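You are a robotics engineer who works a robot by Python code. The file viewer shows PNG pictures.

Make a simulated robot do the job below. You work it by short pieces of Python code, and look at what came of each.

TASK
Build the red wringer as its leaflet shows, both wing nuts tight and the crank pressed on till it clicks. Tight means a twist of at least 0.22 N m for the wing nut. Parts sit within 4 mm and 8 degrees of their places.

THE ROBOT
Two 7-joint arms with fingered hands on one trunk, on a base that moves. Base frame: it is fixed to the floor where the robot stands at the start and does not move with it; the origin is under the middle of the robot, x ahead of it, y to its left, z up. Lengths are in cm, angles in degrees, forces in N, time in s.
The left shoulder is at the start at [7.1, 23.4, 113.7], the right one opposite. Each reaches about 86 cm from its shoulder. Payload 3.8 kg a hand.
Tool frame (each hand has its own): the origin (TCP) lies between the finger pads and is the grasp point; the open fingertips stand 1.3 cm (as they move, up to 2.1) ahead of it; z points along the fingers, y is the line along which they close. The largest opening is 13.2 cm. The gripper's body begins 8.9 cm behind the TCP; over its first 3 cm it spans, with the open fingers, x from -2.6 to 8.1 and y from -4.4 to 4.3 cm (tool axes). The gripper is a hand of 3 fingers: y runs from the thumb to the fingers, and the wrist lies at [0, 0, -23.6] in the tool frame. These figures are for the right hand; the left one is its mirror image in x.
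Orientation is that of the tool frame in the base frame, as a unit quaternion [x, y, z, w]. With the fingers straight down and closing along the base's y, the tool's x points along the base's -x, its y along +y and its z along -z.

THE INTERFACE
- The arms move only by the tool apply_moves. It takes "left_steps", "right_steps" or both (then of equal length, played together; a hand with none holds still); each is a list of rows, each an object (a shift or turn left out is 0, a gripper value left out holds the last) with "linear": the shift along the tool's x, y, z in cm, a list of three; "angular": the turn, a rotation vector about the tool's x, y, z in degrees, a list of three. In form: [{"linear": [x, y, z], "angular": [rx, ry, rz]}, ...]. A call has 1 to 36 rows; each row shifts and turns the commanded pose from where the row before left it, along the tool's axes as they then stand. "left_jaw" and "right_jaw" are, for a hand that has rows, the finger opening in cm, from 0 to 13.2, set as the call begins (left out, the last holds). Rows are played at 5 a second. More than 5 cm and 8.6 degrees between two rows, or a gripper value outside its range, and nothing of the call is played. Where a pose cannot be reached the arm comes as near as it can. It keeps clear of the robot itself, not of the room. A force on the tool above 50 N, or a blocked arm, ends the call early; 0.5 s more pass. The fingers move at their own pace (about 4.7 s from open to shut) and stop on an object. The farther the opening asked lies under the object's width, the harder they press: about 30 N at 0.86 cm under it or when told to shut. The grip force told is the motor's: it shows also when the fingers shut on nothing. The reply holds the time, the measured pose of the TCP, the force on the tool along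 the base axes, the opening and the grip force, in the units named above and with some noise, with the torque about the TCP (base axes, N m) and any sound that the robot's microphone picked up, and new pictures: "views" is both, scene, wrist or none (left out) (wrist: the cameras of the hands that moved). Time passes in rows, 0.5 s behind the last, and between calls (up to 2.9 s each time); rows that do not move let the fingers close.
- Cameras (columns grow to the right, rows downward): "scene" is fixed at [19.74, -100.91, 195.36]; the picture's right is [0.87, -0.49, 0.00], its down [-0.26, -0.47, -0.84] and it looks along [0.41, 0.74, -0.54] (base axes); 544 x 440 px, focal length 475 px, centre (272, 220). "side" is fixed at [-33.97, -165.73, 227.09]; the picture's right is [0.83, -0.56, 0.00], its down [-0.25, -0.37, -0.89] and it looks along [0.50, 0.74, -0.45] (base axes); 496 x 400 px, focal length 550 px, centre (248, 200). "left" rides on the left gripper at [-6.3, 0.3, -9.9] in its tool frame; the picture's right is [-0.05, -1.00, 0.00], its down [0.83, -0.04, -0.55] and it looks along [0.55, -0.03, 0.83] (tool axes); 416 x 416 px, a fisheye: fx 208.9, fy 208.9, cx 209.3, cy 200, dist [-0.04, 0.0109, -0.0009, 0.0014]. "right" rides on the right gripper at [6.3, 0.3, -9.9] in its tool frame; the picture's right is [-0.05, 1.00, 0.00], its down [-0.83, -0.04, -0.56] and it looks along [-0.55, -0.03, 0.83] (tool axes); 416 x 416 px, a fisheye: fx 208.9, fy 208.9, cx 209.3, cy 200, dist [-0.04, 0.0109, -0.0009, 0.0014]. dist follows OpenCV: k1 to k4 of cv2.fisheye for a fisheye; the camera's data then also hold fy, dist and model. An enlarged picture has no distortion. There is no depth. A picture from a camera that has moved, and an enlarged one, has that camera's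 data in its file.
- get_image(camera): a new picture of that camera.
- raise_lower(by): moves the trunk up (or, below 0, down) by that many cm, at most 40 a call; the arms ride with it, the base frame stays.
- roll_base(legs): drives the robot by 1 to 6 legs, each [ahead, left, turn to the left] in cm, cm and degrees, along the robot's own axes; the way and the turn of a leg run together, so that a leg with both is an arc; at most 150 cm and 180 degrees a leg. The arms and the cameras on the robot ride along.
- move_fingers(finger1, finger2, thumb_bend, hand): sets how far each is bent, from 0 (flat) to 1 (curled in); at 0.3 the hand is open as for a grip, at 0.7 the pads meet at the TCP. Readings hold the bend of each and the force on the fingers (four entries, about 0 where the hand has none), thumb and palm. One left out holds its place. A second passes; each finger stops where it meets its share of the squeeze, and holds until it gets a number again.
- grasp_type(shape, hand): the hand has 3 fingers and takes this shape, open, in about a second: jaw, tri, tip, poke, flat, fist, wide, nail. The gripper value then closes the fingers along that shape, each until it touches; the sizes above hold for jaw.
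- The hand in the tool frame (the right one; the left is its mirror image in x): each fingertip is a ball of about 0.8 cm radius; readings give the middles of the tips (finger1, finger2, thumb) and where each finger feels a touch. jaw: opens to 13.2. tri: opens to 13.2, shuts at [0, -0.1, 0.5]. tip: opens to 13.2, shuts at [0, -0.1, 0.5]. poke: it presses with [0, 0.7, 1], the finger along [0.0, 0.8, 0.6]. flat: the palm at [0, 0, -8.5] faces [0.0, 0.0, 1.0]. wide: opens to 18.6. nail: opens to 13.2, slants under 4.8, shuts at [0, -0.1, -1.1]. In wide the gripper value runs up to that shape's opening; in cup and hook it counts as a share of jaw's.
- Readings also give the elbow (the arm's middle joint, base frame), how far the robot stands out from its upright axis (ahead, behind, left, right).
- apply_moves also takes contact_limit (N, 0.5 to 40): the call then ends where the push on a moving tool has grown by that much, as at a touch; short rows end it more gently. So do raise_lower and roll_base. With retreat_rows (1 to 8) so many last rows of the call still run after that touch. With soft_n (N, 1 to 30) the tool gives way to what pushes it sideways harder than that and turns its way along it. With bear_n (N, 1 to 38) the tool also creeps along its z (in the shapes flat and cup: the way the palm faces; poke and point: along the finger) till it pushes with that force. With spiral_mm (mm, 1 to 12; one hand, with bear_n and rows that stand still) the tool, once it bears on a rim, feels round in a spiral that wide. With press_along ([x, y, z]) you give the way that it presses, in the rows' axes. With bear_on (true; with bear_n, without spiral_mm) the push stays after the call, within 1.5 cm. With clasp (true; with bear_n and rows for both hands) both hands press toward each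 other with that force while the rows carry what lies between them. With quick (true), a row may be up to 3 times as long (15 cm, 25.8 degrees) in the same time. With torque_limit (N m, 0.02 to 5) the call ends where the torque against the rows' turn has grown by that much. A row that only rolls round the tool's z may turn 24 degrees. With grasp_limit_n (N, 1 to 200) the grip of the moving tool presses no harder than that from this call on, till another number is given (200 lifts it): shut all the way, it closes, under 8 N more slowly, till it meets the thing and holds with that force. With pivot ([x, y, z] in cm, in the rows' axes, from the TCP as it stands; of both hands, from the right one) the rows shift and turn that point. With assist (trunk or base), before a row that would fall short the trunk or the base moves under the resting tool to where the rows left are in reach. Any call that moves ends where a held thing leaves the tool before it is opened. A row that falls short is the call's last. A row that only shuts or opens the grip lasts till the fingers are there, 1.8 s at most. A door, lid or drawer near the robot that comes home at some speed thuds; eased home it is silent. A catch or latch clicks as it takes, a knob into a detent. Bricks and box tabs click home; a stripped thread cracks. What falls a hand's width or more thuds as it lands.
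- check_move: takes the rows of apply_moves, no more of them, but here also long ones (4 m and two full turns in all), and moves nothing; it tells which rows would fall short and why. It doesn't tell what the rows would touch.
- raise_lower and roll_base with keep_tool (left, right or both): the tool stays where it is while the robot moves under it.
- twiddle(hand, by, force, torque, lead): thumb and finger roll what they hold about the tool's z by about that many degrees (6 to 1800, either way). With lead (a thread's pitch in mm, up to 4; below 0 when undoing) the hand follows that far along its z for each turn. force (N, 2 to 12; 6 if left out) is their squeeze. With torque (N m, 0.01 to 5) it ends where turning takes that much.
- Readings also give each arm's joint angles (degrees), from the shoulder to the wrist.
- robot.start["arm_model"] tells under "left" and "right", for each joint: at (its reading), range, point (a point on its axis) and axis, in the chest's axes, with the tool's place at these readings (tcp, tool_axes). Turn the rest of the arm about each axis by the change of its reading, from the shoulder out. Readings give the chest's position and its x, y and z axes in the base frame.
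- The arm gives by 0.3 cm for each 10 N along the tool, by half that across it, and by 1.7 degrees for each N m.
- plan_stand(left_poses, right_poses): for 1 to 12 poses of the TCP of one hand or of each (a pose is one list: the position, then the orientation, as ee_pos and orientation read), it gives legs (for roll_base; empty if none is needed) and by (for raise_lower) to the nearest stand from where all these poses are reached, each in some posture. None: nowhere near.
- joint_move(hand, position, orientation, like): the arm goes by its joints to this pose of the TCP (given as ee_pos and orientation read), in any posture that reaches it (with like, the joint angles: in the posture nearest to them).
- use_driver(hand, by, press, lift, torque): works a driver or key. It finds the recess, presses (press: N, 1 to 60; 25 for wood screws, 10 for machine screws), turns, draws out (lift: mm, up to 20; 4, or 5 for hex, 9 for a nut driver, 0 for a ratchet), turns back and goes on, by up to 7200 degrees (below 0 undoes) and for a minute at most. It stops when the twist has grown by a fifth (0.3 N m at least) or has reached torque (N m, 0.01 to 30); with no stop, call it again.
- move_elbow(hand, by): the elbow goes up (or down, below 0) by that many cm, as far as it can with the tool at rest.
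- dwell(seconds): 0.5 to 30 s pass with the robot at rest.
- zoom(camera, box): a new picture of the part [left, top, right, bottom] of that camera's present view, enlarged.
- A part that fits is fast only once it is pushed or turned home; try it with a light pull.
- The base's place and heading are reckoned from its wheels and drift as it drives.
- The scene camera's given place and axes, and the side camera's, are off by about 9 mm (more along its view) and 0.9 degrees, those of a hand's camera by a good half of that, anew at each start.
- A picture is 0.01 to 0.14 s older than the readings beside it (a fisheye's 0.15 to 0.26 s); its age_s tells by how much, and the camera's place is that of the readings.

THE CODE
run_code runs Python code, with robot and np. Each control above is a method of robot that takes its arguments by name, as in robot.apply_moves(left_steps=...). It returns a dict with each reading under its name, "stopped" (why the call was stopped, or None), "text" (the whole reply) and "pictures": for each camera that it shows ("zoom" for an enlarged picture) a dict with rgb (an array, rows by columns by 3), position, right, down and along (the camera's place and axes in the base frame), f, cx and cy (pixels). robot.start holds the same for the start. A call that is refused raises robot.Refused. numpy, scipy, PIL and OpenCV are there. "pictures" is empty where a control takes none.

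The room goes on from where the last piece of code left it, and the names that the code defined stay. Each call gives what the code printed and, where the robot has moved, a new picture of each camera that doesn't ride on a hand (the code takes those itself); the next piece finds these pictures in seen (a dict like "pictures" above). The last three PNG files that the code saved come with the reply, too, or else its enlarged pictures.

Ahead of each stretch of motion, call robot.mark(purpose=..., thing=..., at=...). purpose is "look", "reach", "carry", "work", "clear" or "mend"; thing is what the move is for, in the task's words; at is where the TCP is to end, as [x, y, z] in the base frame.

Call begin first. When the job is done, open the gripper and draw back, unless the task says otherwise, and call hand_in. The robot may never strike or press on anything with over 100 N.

Request:
begin()

```text
The code runs in /workdir/runs/start0.
time: 0.0
left_ee_pos: [42.26, 22.68, 110.09]
left_orientation: [-0.001, 1.0, 0.0, 0.0]
left_force: [0.7, 0.0, 0.7]
left_torque: [0.0, -0.01, 0.0]
left_grip_width: 13.19
left_grip_force: 0.0
left_shape: jaw
left_bend: [0.3, 0.3, 0.3]
left_finger forces: [0.0, 0.0, 0.1, 0.0, 0.1, 0.0]
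left_fingertips: [[-1.23, 7.35, 0.51], [1.16, 7.41, 0.51], [-0.05, -7.47, 0.38]]
left_joint angles: [120.9, 80.1, -66.9, 110.3, -63.8, 104.4, -27.8]
left_elbow: [26.46, 46.61, 124.84]
right_ee_pos: [35.57, -11.45, 112.51]
right_orientation: [0.001, 1.0, 0.001, 0.0]
right_force: [0.5, 0.3, 0.1]
right_torque: [0.0, -0.02, 0.01]
right_grip_width: 13.19
right_grip_force: 0.1
right_shape: jaw
right_bend: [0.3, 0.3, 0.3]
right_finger forces: [0.0, 0.1, 0.1, 0.0, 0.0, 0.0]
right_fingertips: [[1.2, 7.41, 0.47], [-1.22, 7.45, 0.46], [0.07, -7.41, 0.41]]
right_joint angles: [120.4, 61.0, -51.4, 115.6, 121.3, -109.6, 0.9]
right_elbow: [33.47, -39.05, 124.8]
trunk travel left (down, up): [-42.0, 6.2]
robot x, y, heading: [-0.22, -0.1, 0.0]
stands out: [50.9, 28.0, 53.3, 46.0]
chest position: [2.49, 0.05, 112.21]
chest axes: [[0.9341, 0.0, -0.357], [0.0, 1.0, 0.0], [0.357, 0.0, 0.9341]]
at 0 s; pictures: scene, side
```

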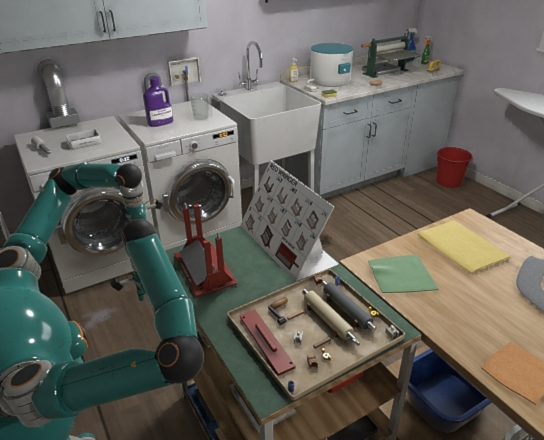

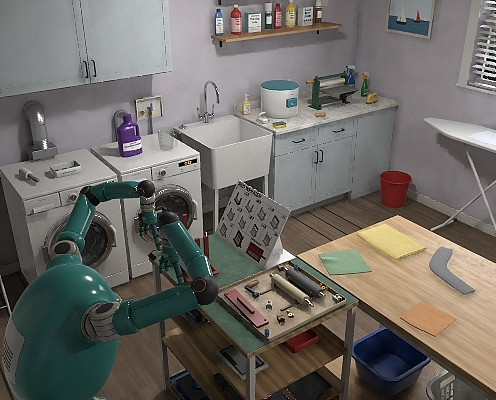

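```python
from PIL import Image
import json
def sv(r,name,key=None,sc=1):
    p=r['pictures']; k=key or list(p)[0]
    im=Image.fromarray(p[k]['rgb'])
    if sc!=1: im=im.resize((int(im.width*sc),int(im.height*sc)),Image.LANCZOS)
    im.save(name); return p[k]
a=sv(robot.zoom(camera='scene',box=[235,155,345,280]),'leaf.png')
b=sv(robot.zoom(camera='scene',box=[220,255,420,410]),'tray.png')
c=sv(robot.zoom(camera='scene',box=[160,195,255,305]),'frame.png')
print({k:(v if k!='rgb' else v.shape) for k,v in a.items()})
print(robot.start.keys()); print(robot.start['arm_model'])
```

```text
{'position': array([  19.74, -100.91,  195.36]), 'right': array([ 0.8725, -0.4886,  0.    ]), 'down': array([-0.2616, -0.4672, -0.8445]), 'along': array([ 0.4126,  0.7369, -0.5355]), 'f': 1673.3, 'cx': 208.6, 'cy': 228.8, 'age_s': 0.1, 'rgb': (440, 544, 3)}
dict_keys(['stopped', 'text', 'time', 'left_ee_pos', 'left_orientation', 'left_force', 'left_torque', 'left_grip_width', 'left_grip_force', 'left_shape', 'left_bend', 'left_finger forces', 'left_fingertips', 'left_joint angles', 'left_elbow', 'right_ee_pos', 'right_orientation', 'right_force', 'right_torque', 'right_grip_width', 'right_grip_force', 'right_shape', 'right_bend', 'right_finger forces', 'right_fingertips', 'right_joint angles', 'right_elbow', 'trunk travel left (down, up)', 'robot x, y, heading', 'stands out', 'chest position', 'chest axes', 'pictures', 'arm_model'])
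{'left': {'at': [120.93, 80.09, -66.86, 110.3, -63.77, 104.38, -27.76], 'range': [[-66.0, 170.0], [-23.0, 147.0], [-147.0, 147.0], [2.0, 144.0], [-164.0, 164.0], [-115.0, 115.0], [-172.0, 172.0]], 'point': [[2.0, 17.39, 0.0], [3.75, 23.38, 2.95], [7.53, 30.93, 7.66], [17.83, 46.72, 20.42], [22.6, 40.09, 26.14], [29.35, 22.76, 34.11], [31.32, 22.76, 28.98]], 'axis': [[0.0, -0.9553, -0.2955], [-0.514, -0.2535, 0.8195], [-0.3907, -0.7813, -0.4867], [0.7727, 0.0089, -0.6347], [-0.3336, 0.8564, -0.3941], [0.8259, 0.4671, 0.3159], [-0.3575, 0.0006, 0.9339]], 'slides': [False, False, False, False, False, False, False], 'tcp': [37.8, 22.75, 12.04], 'tool_axes': [[-0.9339, -0.0014, -0.3575], [-0.0011, 1.0, -0.001], [0.3575, -0.0006, -0.9339]]}, 'right': {'at': [120.42, 61.03, -51.39, 115.61, 121.26, -109.63, 0.91], 'range': [[-66.0, 170.0], [-23.0, 147.0], [-147.0, 147.0], [2.0, 144.0], [-164.0, 164.0], [-115.0, 115.0], [-172.0, 172.0]], 'point': [[2.0, -17.39, 0.0], [3.76, -23.38, 2.94], [9.77, -28.74, 8.29], [24.26, -38.94, 22.58], [24.84, -30.45, 27.79], [22.16, -11.4, 34.07], [24.12, -11.4, 28.93]], 'axis': [[0.0, -0.9553, 0.2955], [0.5063, -0.2548, -0.8238], [0.622, -0.5538, 0.5536], [-0.7684, -0.2955, 0.5677], [-0.1329, 0.9414, 0.3102], [0.9339, 0.0141, 0.3572], [0.3572, 0.0013, -0.934]], 'slides': [False, False, False, False, False, False, False], 'tcp': [30.6, -11.37, 12.0], 'tool_axes': [[-0.934, 0.0017, -0.3572], [0.0012, 1.0, 0.0018], [0.3572, 0.0013, -0.934]]}}
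at 0 s; pictures: leaf.png, tray.png, frame.png
```

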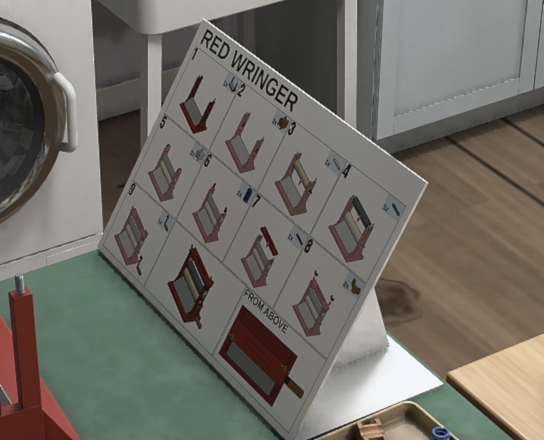

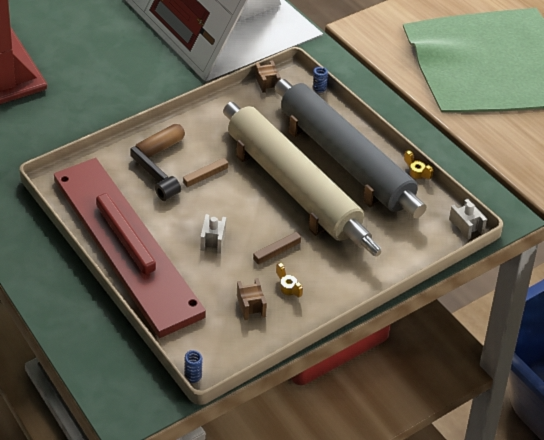

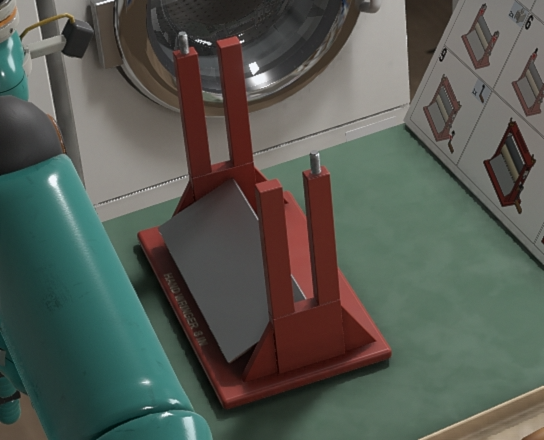

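```python
L0=sv(robot.get_image(camera='left'),'l.png',sc=2)
R0=sv(robot.get_image(camera='right'),'r.png',sc=2)
print({k:(v if k!='rgb' else v.shape) for k,v in L0.items()})
print({k:(v if k!='rgb' else v.shape) for k,v in R0.items()})
a=sv(robot.zoom(camera='side',box=[212,178,296,270]),'leaf.png',sc=2)
```

```text
{'position': array([ 48.37,  22.96, 119.91]), 'right': array([ 5.270e-02, -9.986e-01,  5.000e-04]), 'down': array([-0.83  , -0.0435,  0.556 ]), 'along': array([-0.5553, -0.0297, -0.8311]), 'f': 208.9, 'cx': 209.3, 'cy': 200.0, 'fy': 208.9, 'dist': array([-0.04  ,  0.0109, -0.0009,  0.0014]), 'model': 'fisheye', 'age_s': 0.222, 'rgb': (416, 416, 3)}
{'position': array([ 29.13, -10.95, 122.4 ]), 'right': array([0.0536, 0.9986, 0.0011]), 'down': array([ 0.8297, -0.0451,  0.5563]), 'along': array([ 0.5556, -0.0289, -0.8309]), 'f': 208.9, 'cx': 209.3, 'cy': 200.0, 'fy': 208.9, 'dist': array([-0.04  ,  0.0109, -0.0009,  0.0014]), 'model': 'fisheye', 'age_s': 0.216, 'rgb': (416, 416, 3)}
at 0 s; pictures: l.png, r.png, leaf.png
```

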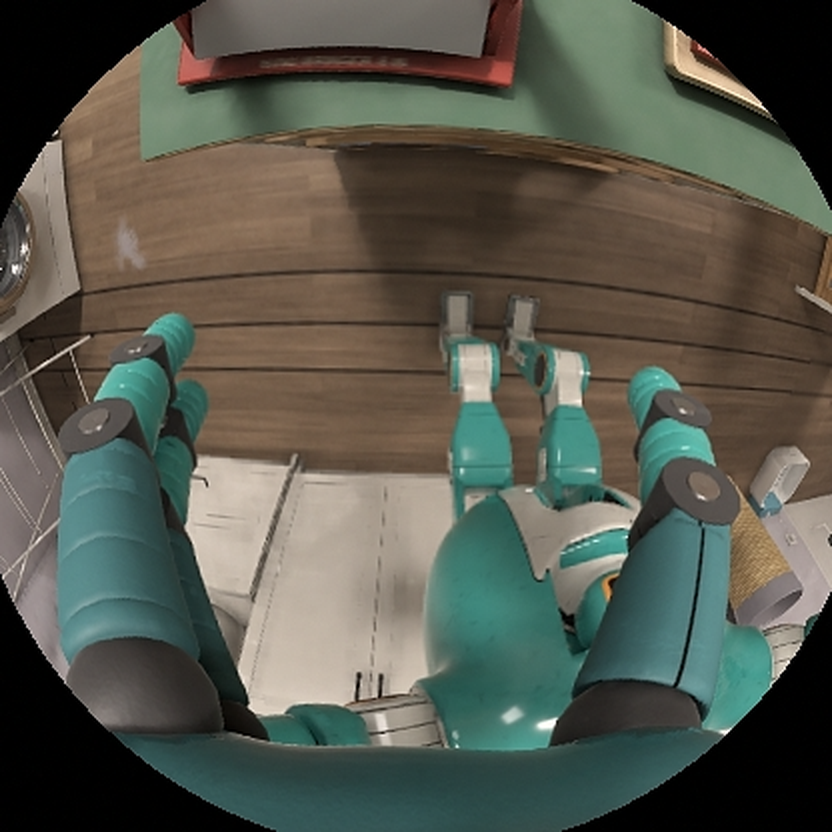

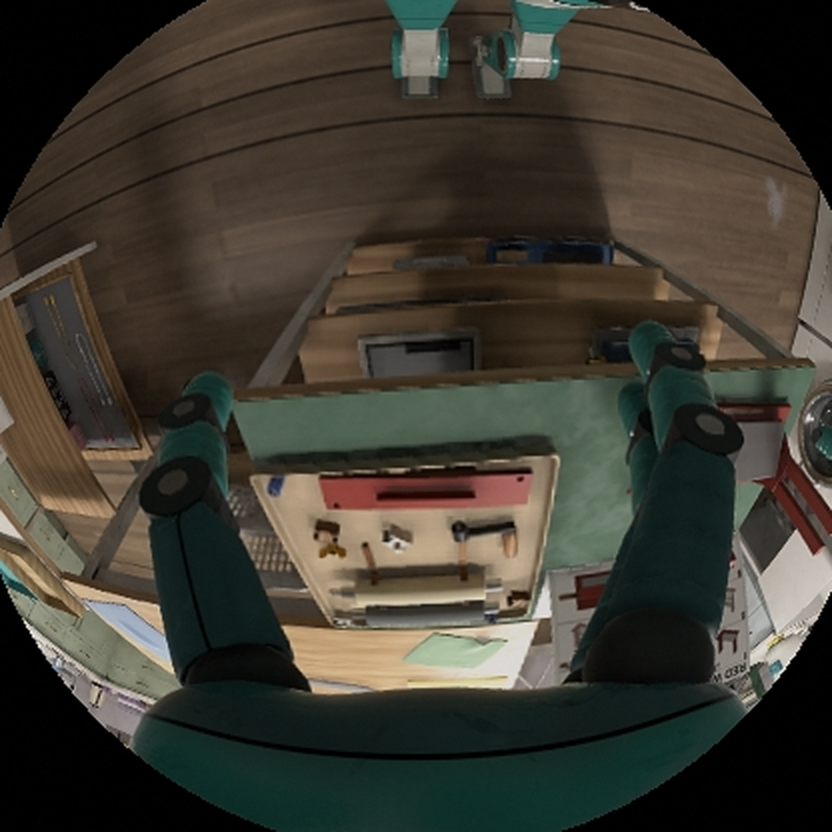

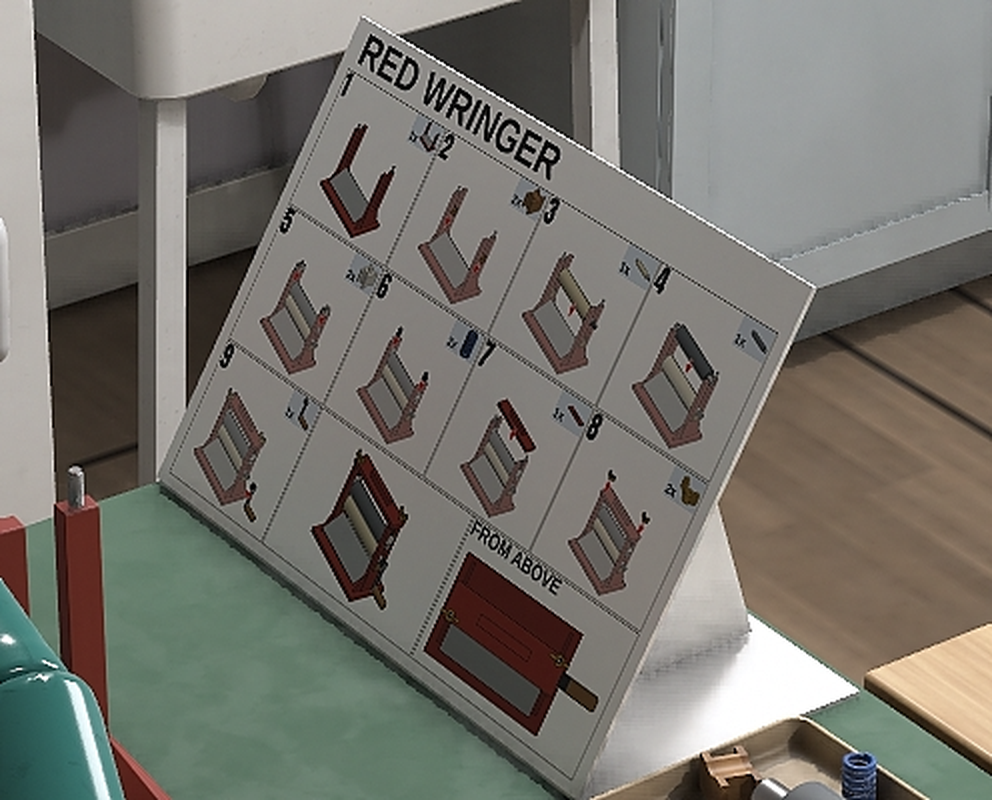

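```python
import cv2
def Z(cam,box):
    return robot.zoom(camera=cam,box=[float(x) for x in box])['pictures']['zoom']
S0=robot.start['pictures']['scene']; D0=robot.start['pictures']['side']
def ray(p,u,v):
    if p.get('model')=='fisheye':
        K=np.array([[p['f'],0,p['cx']],[0,p['fy'],p['cy']],[0,0,1.]])
        x=cv2.fisheye.undistortPoints(np.array([[[u,v]]],float),K,np.array(p['dist'],float))[0,0]
    else: x=[(u-p['cx'])/p['f'],(v-p['cy'])/p['f']]
    d=np.array(p['right'])*x[0]+np.array(p['down'])*x[1]+np.array(p['along'])
    return np.array(p['position'],float),d/np.linalg.norm(d)
def proj(p,X):
    X=np.atleast_2d(np.array(X,float))-np.array(p['position'])
    c=np.stack([X@p['right'],X@p['down'],X@p['along']],1)
    if p.get('model')=='fisheye':
        r=np.hypot(c[:,0],c[:,1]); th=np.arctan2(r,c[:,2]); k=p['dist']
        td=th*(1+k[0]*th**2+k[1]*th**4+k[2]*th**6+k[3]*th**8)
        return np.stack([p['cx']+p['f']*td*c[:,0]/r,p['cy']+p['fy']*td*c[:,1]/r],1)
    return np.stack([p['cx']+p['f']*c[:,0]/c[:,2],p['cy']+p['f']*c[:,1]/c[:,2]],1)
def onz(p,u,v,z):
    o,d=ray(p,u,v); return o+d*(z-o[2])/d[2]
def tri(*obs):
    A=np.zeros((3,3)); b=np.zeros(3); rs=[]
    for p,u,v in obs:
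        o,d=ray(p,u,v); M=np.eye(3)-np.outer(d,d); A+=M; b+=M@o; rs.append((o,M))
    X=np.linalg.solve(A,b)
    return X,[round(float(np.linalg.norm(M@(X-o))),2) for o,M in rs]
def mosaic(cam,base,box,sc=6,n=1):
    H,W=base['rgb'].shape[:2]
    x0,y0,x1,y1=box; w=W/sc; h=H/sc
    out=np.zeros((int((y1-y0)*sc),int((x1-x0)*sc),3)); cnt=np.zeros(out.shape[:2]+(1,))
    P=dict(base); P['f']=base['f']*sc; P['cx']=(base['cx']-x0)*sc; P['cy']=(base['cy']-y0)*sc
    nx=max(1,int(np.ceil((x1-x0)/(w-2)))); ny=max(1,int(np.ceil((y1-y0)/(h-2))))
    for xx in (np.linspace(x0,x1-w,nx) if nx>1 else [(x0+x1-w)/2]):
      for yy in (np.linspace(y0,y1-h,ny) if ny>1 else [(y0+y1-h)/2]):
       for _ in range(n):
        z=Z(cam,[xx,yy,xx+w,yy+h])
        Kz=np.array([[z['f'],0,z['cx']],[0,z['f'],z['cy']],[0,0,1]]); KP=np.array([[P['f'],0,P['cx']],[0,P['f'],P['cy']],[0,0,1]])
        Rz=np.stack([z['right'],z['down'],z['along']]); RP=np.stack([P['right'],P['down'],P['along']])
        Hm=KP@RP@np.linalg.inv(Rz)@np.linalg.inv(Kz)
        m=cv2.warpPerspective(np.ones(z['rgb'].shape[:2]),Hm,out.shape[1::-1])>0.999
        out+=cv2.warpPerspective(z['rgb'].astype(float),Hm,out.shape[1::-1],flags=cv2.INTER_CUBIC,borderMode=cv2.BORDER_REPLICATE)*m[...,None]; cnt+=m[...,None]
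    P['rgb']=np.clip(out/np.maximum(cnt,1),0,255).astype(np.uint8)
    return P
ML=mosaic('scene',S0,[235,155,345,285],n=2)
Image.fromarray(ML['rgb']).save('ml.png')
# corners from first zoom
f=1673.3
def z2m(u,v): return [(u-208.6)/f*ML['f']+ML['cx'],(v-228.8)/f*ML['f']+ML['cy']]
src=np.float32([z2m(204,20),z2m(427,184),z2m(293,449),z2m(98,248)])
dst=np.float32([[0,0],[1600,0],[1600,1300],[0,1300]])
im=cv2.warpPerspective(ML['rgb'],cv2.getPerspectiveTransform(src,dst),(1600,1300),flags=cv2.INTER_CUBIC)
im=np.clip(im.astype(float)*1.7,0,255).astype(np.uint8)
Image.fromarray(im).save('leafr.png')
```

```text
at 0 s; pictures: ml.png, leafr.png
```

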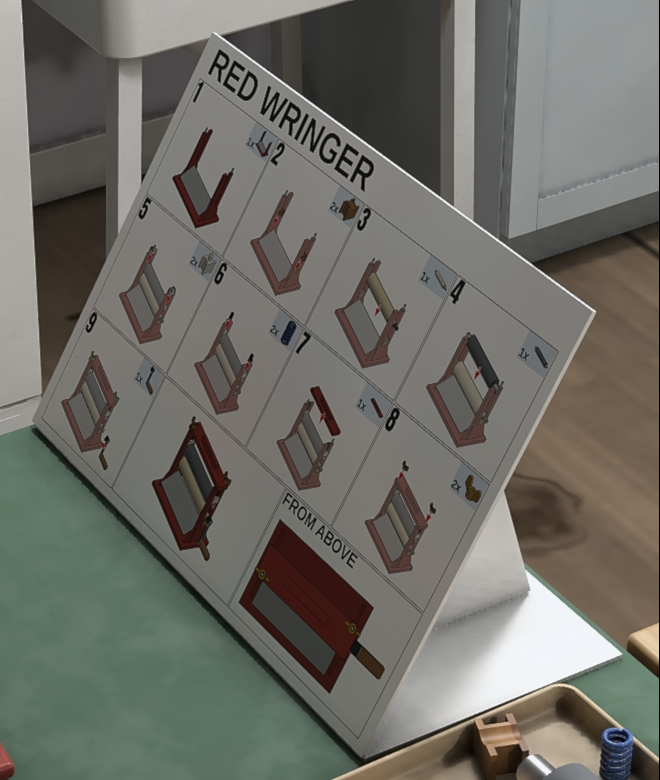

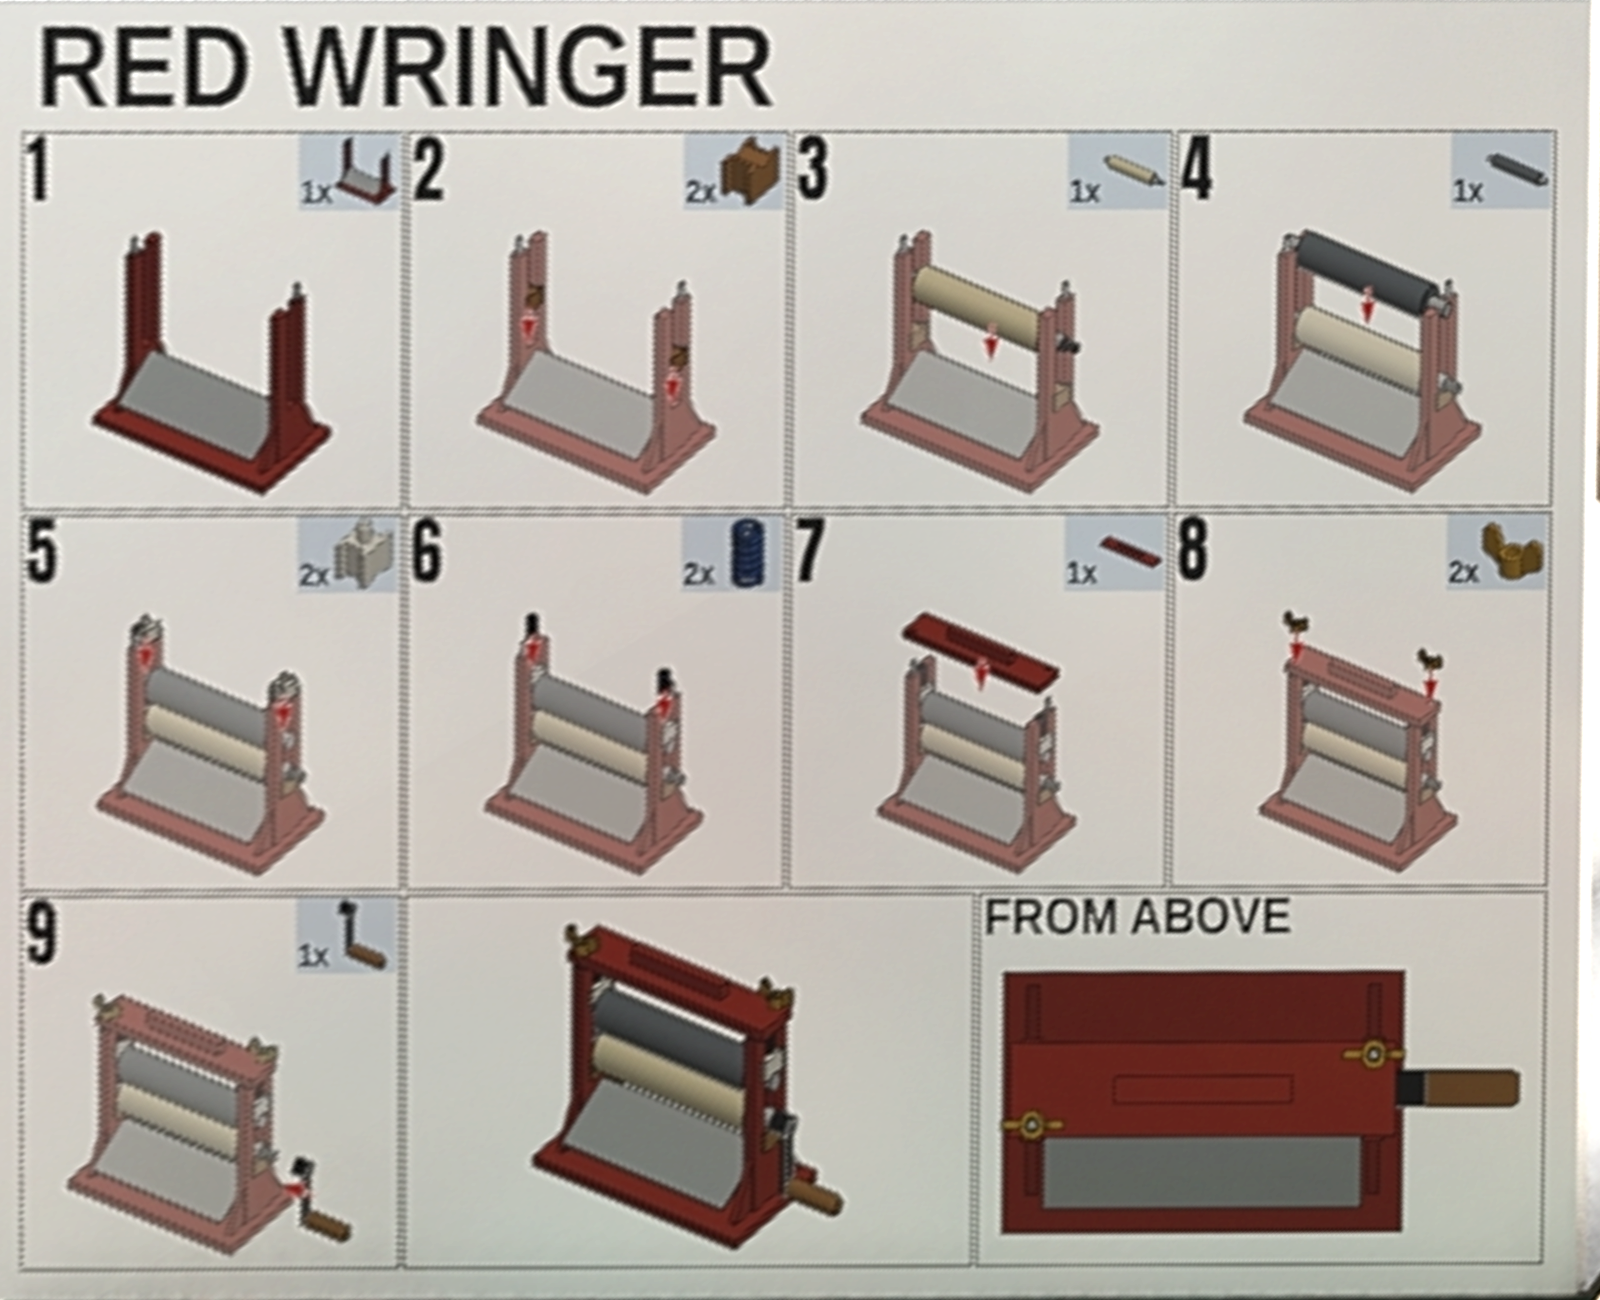

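```python
def show(p,name,box=None,sc=1,gain=1.0,grid=0,pts=None,lines=None,gamma=1.0):
    im=p['rgb']
    if box is None: box=[0,0,im.shape[1],im.shape[0]]
    x0,y0,x1,y1=[int(round(b)) for b in box]
    M=np.array([[sc,0,-x0*sc],[0,sc,-y0*sc]],float)
    o=cv2.warpAffine(im,M,(int((x1-x0)*sc),int((y1-y0)*sc)),flags=cv2.INTER_CUBIC)
    o=np.ascontiguousarray(np.clip(255*(o.astype(float)*gain/255)**gamma,0,255).astype(np.uint8))
    if grid:
        for x in range((x0//grid+1)*grid,x1,grid):
            X=int((x-x0)*sc); cv2.line(o,(X,0),(X,8),(255,255,0),1); cv2.putText(o,str(x),(X+2,20),0,0.4,(255,255,0),1)
            for y in range((y0//grid+1)*grid,y1,grid):
                cv2.circle(o,(X,int((y-y0)*sc)),1,(0,255,255),-1)
        for y in range((y0//grid+1)*grid,y1,grid):
            Y=int((y-y0)*sc); cv2.line(o,(0,Y),(8,Y),(255,255,0),1); cv2.putText(o,str(y),(10,Y+4),0,0.4,(255,255,0),1)
    T=lambda q:(int(round((q[0]-x0)*sc*16)),int(round((q[1]-y0)*sc*16)))
    if pts is not None:
        for q in proj(p,pts): cv2.circle(o,T(q),40,(0,255,0),1,cv2.LINE_AA,4)
    if lines is not None:
        for a,b in lines:
            q=proj(p,np.linspace(a,b,6))
            for i in range(5): cv2.line(o,T(q[i]),T(q[i+1]),(0,255,0),1,cv2.LINE_AA,4)
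    if name: Image.fromarray(o).save(name)
    return o
MT=mosaic('scene',S0,[222,260,412,405],n=2)
DT=mosaic('side',D0,[210,255,352,355],n=2)
show(MT,'mt.png',sc=1.5,grid=100); show(DT,'dt.png',sc=2,grid=100)
```

```text
at 0 s; pictures: mt.png, dt.png
```

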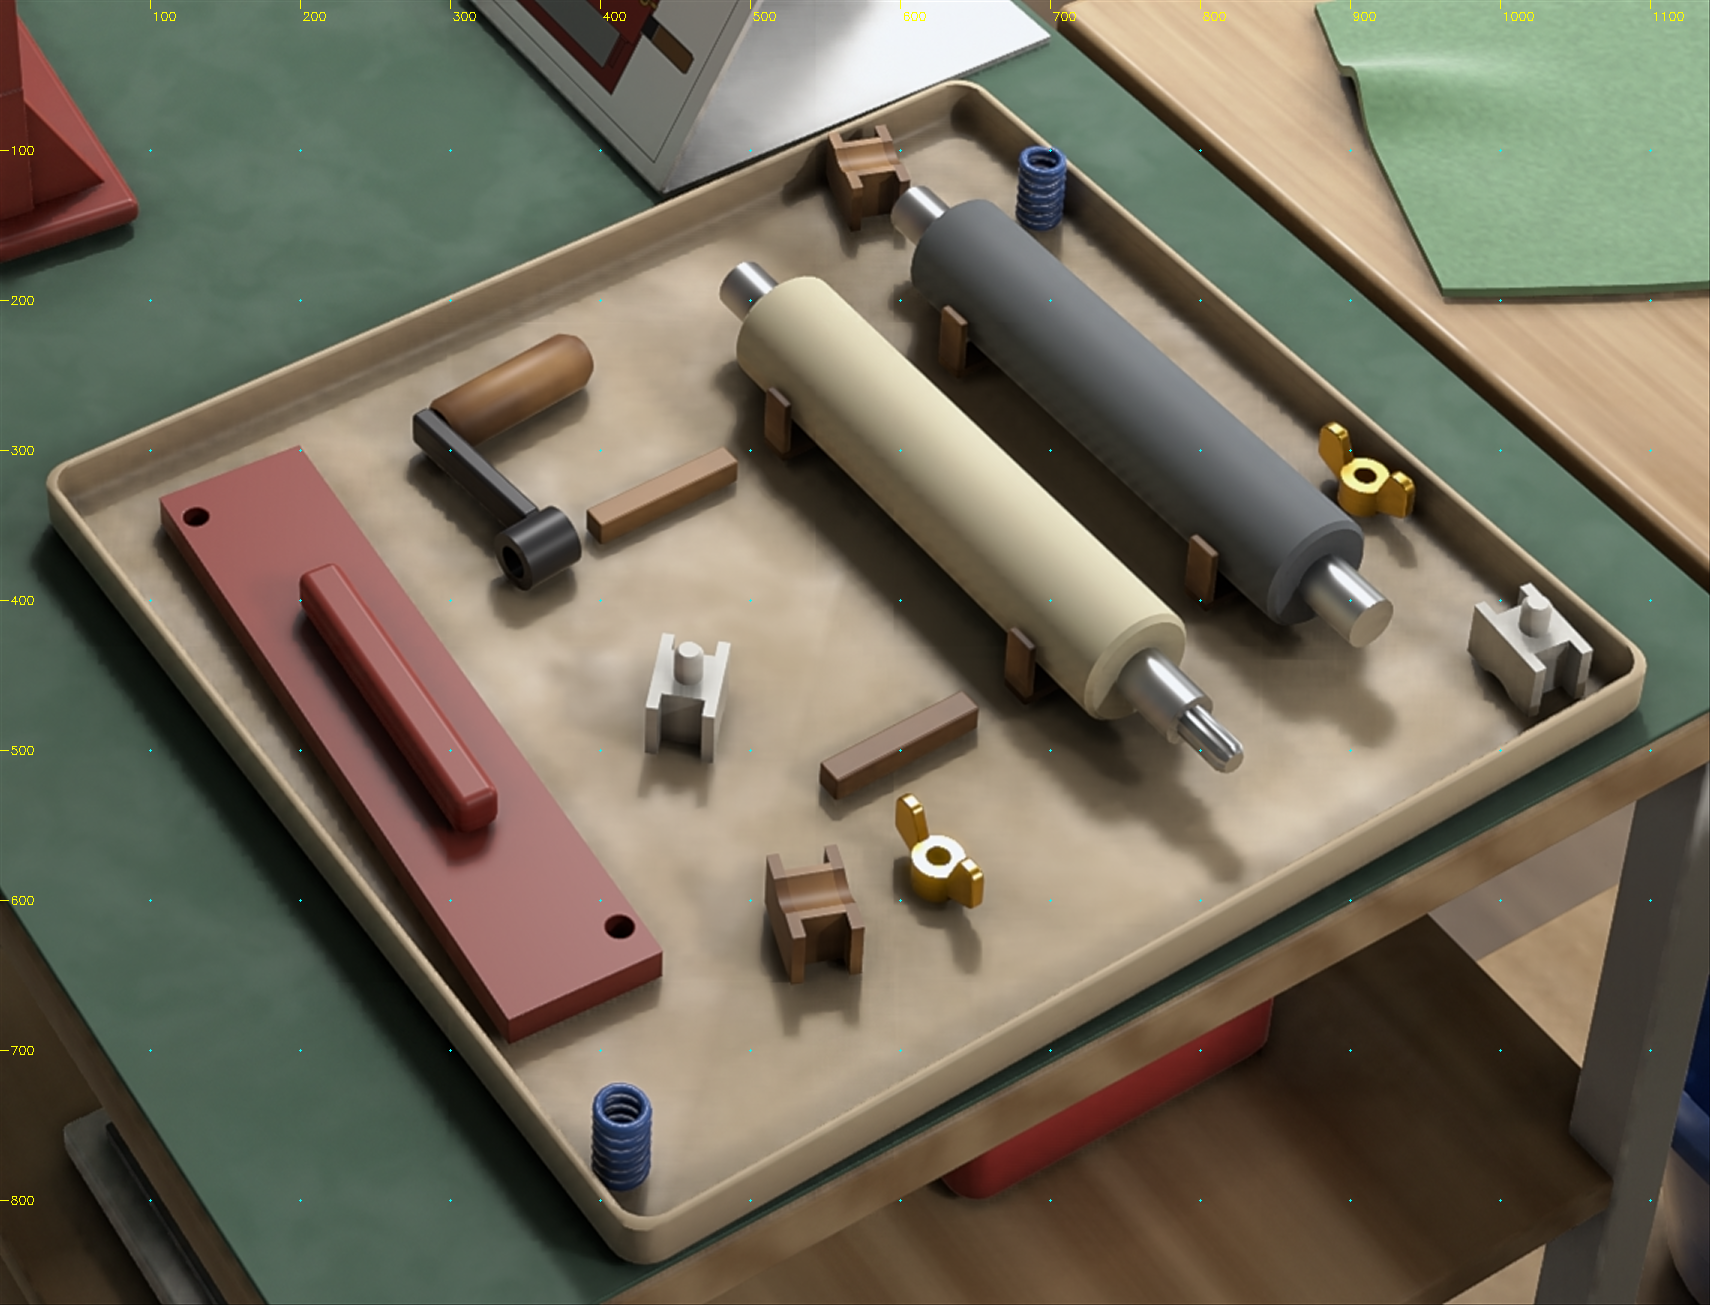

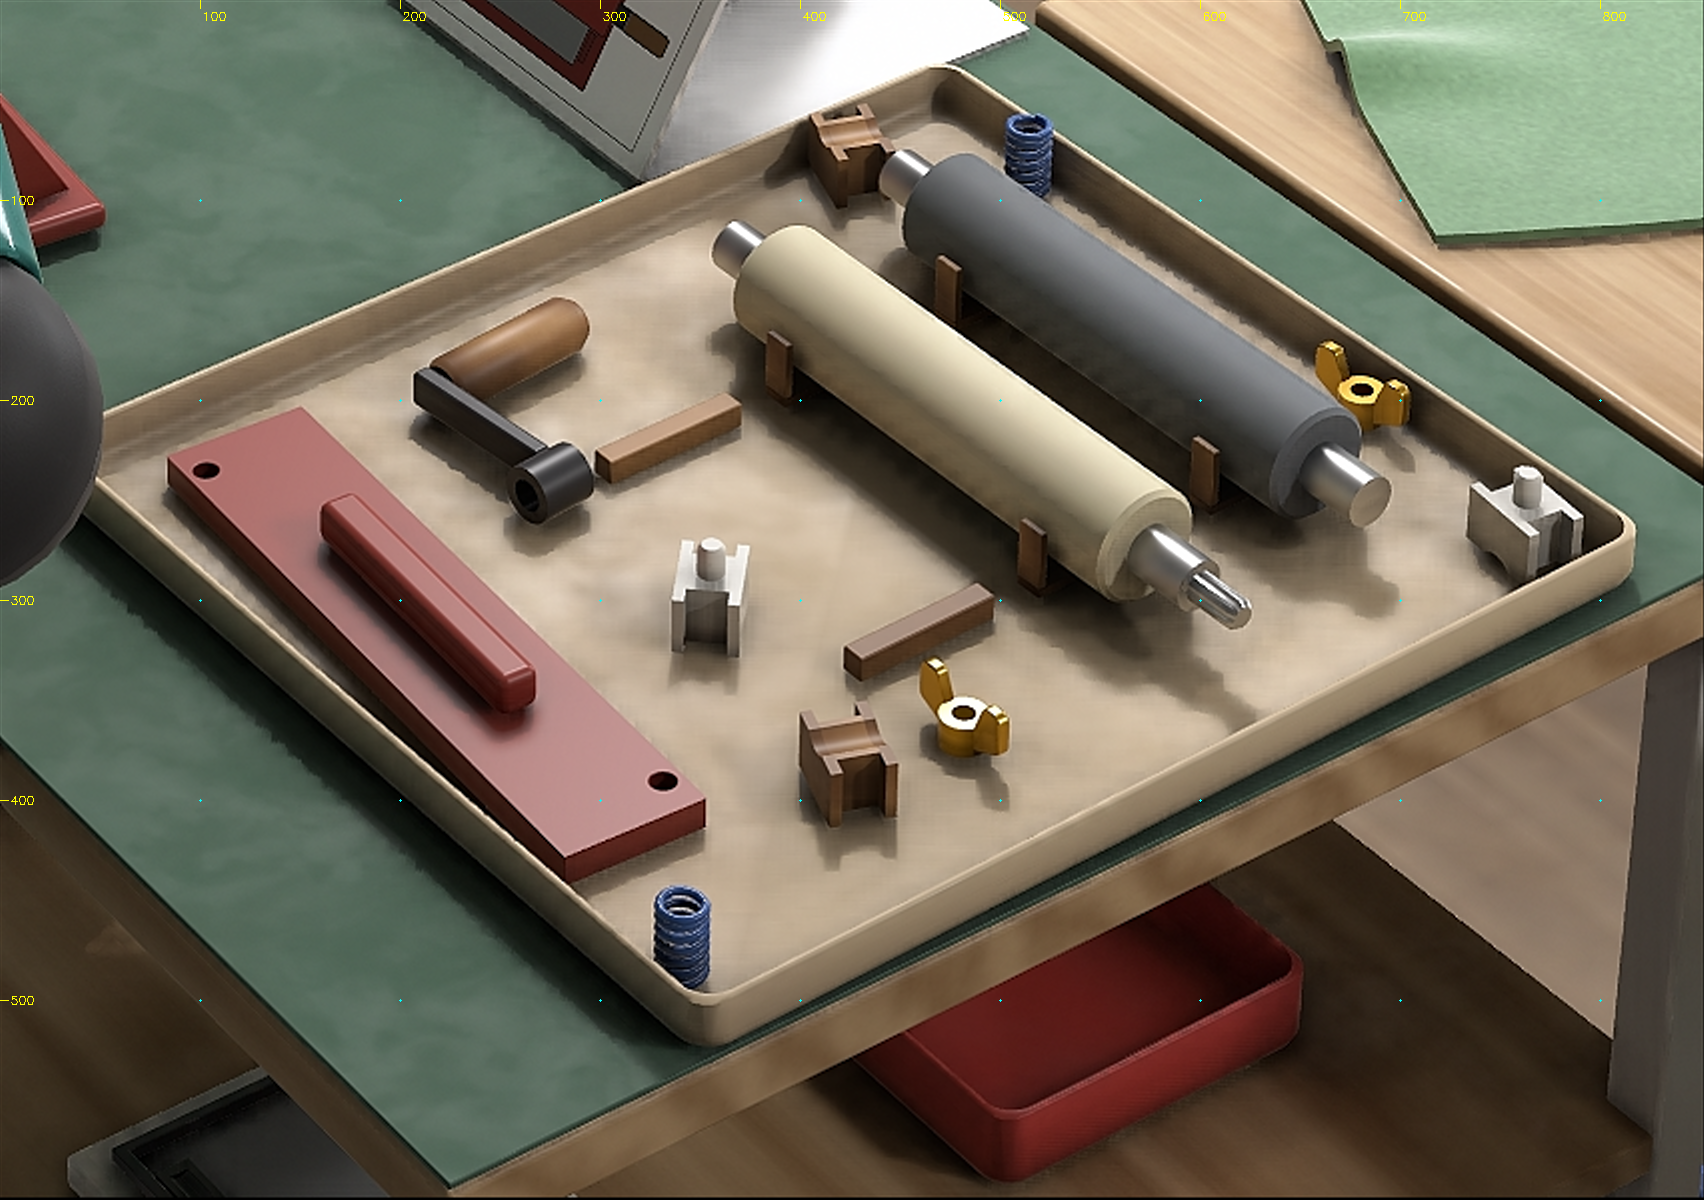

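```python
MF=mosaic('scene',S0,[160,195,255,305],n=2)
DF=mosaic('side',D0,[160,215,245,300],n=2)
show(MF,'mf.png',sc=2.2,grid=50); show(DF,'df.png',sc=2,grid=50);
```

```text
at 0 s; pictures: mf.png, df.png
```

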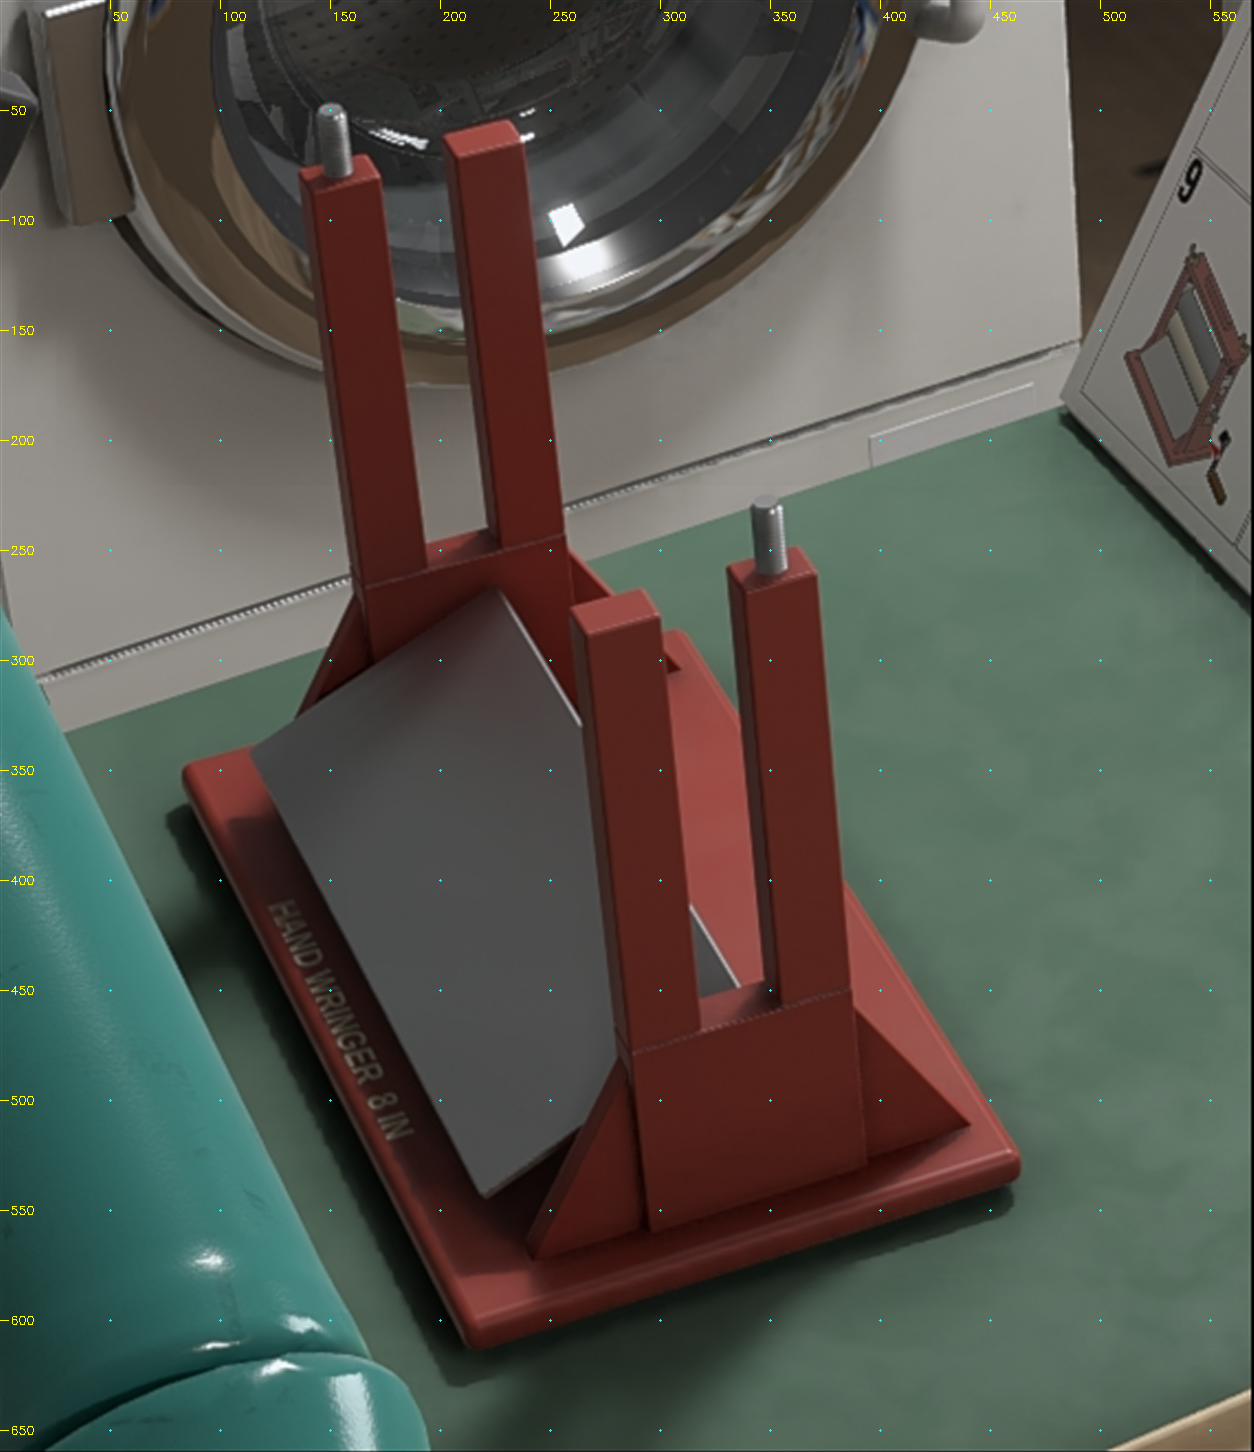

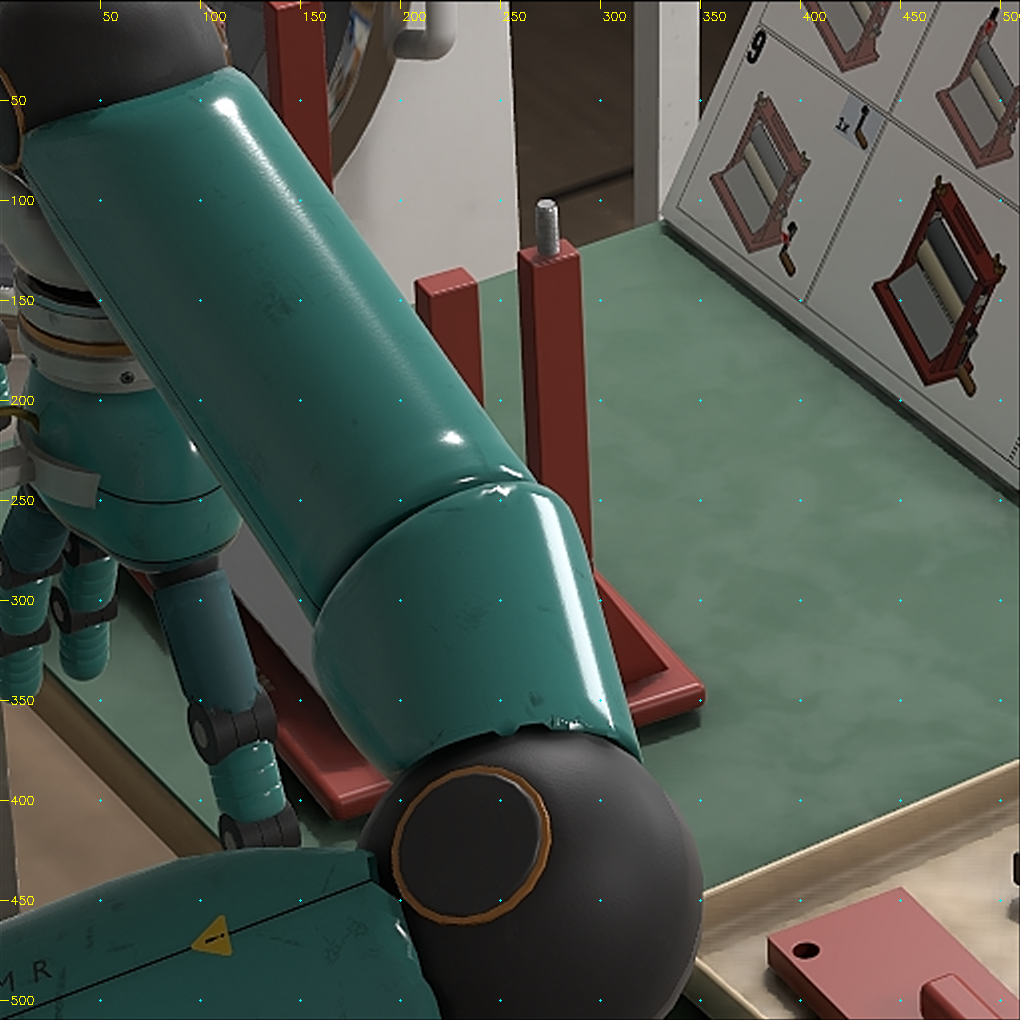

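```python
RZ0=Z('right',[120,200,220,300]); RZ1=Z('right',[195,210,295,310]); RZ2=Z('right',[335,185,416,285])
for z in (RZ0,RZ1,RZ2): print({k:(v if k!='rgb' else v.shape) for k,v in z.items()})
show(RZ0,'a.png',sc=2.5,grid=50); show(RZ1,'b.png',sc=2.5,grid=50); show(RZ2,'c.png',sc=2.5,grid=50);
```

```text
{'position': array([ 29.13, -10.95, 122.4 ]), 'right': array([0.0536, 0.9986, 0.0011]), 'down': array([ 0.8297, -0.0451,  0.5563]), 'along': array([ 0.5556, -0.0289, -0.8309]), 'f': 731.5, 'cx': 373.1, 'cy': -0.2, 'age_s': 0.216, 'rgb': (416, 416, 3)}
{'position': array([ 29.13, -10.95, 122.4 ]), 'right': array([0.0536, 0.9986, 0.0011]), 'down': array([ 0.8297, -0.0451,  0.5563]), 'along': array([ 0.5556, -0.0289, -0.8309]), 'f': 707.7, 'cx': 59.7, 'cy': -34.1, 'age_s': 0.216, 'rgb': (416, 416, 3)}
{'position': array([ 29.13, -10.95, 122.4 ]), 'right': array([0.0536, 0.9986, 0.0011]), 'down': array([ 0.8297, -0.0451,  0.5563]), 'along': array([ 0.5556, -0.0289, -0.8309]), 'f': 366.4, 'cx': -257.0, 'cy': 91.1, 'age_s': 0.216, 'rgb': (416, 416, 3)}
at 0 s; pictures: a.png, b.png, c.png
```

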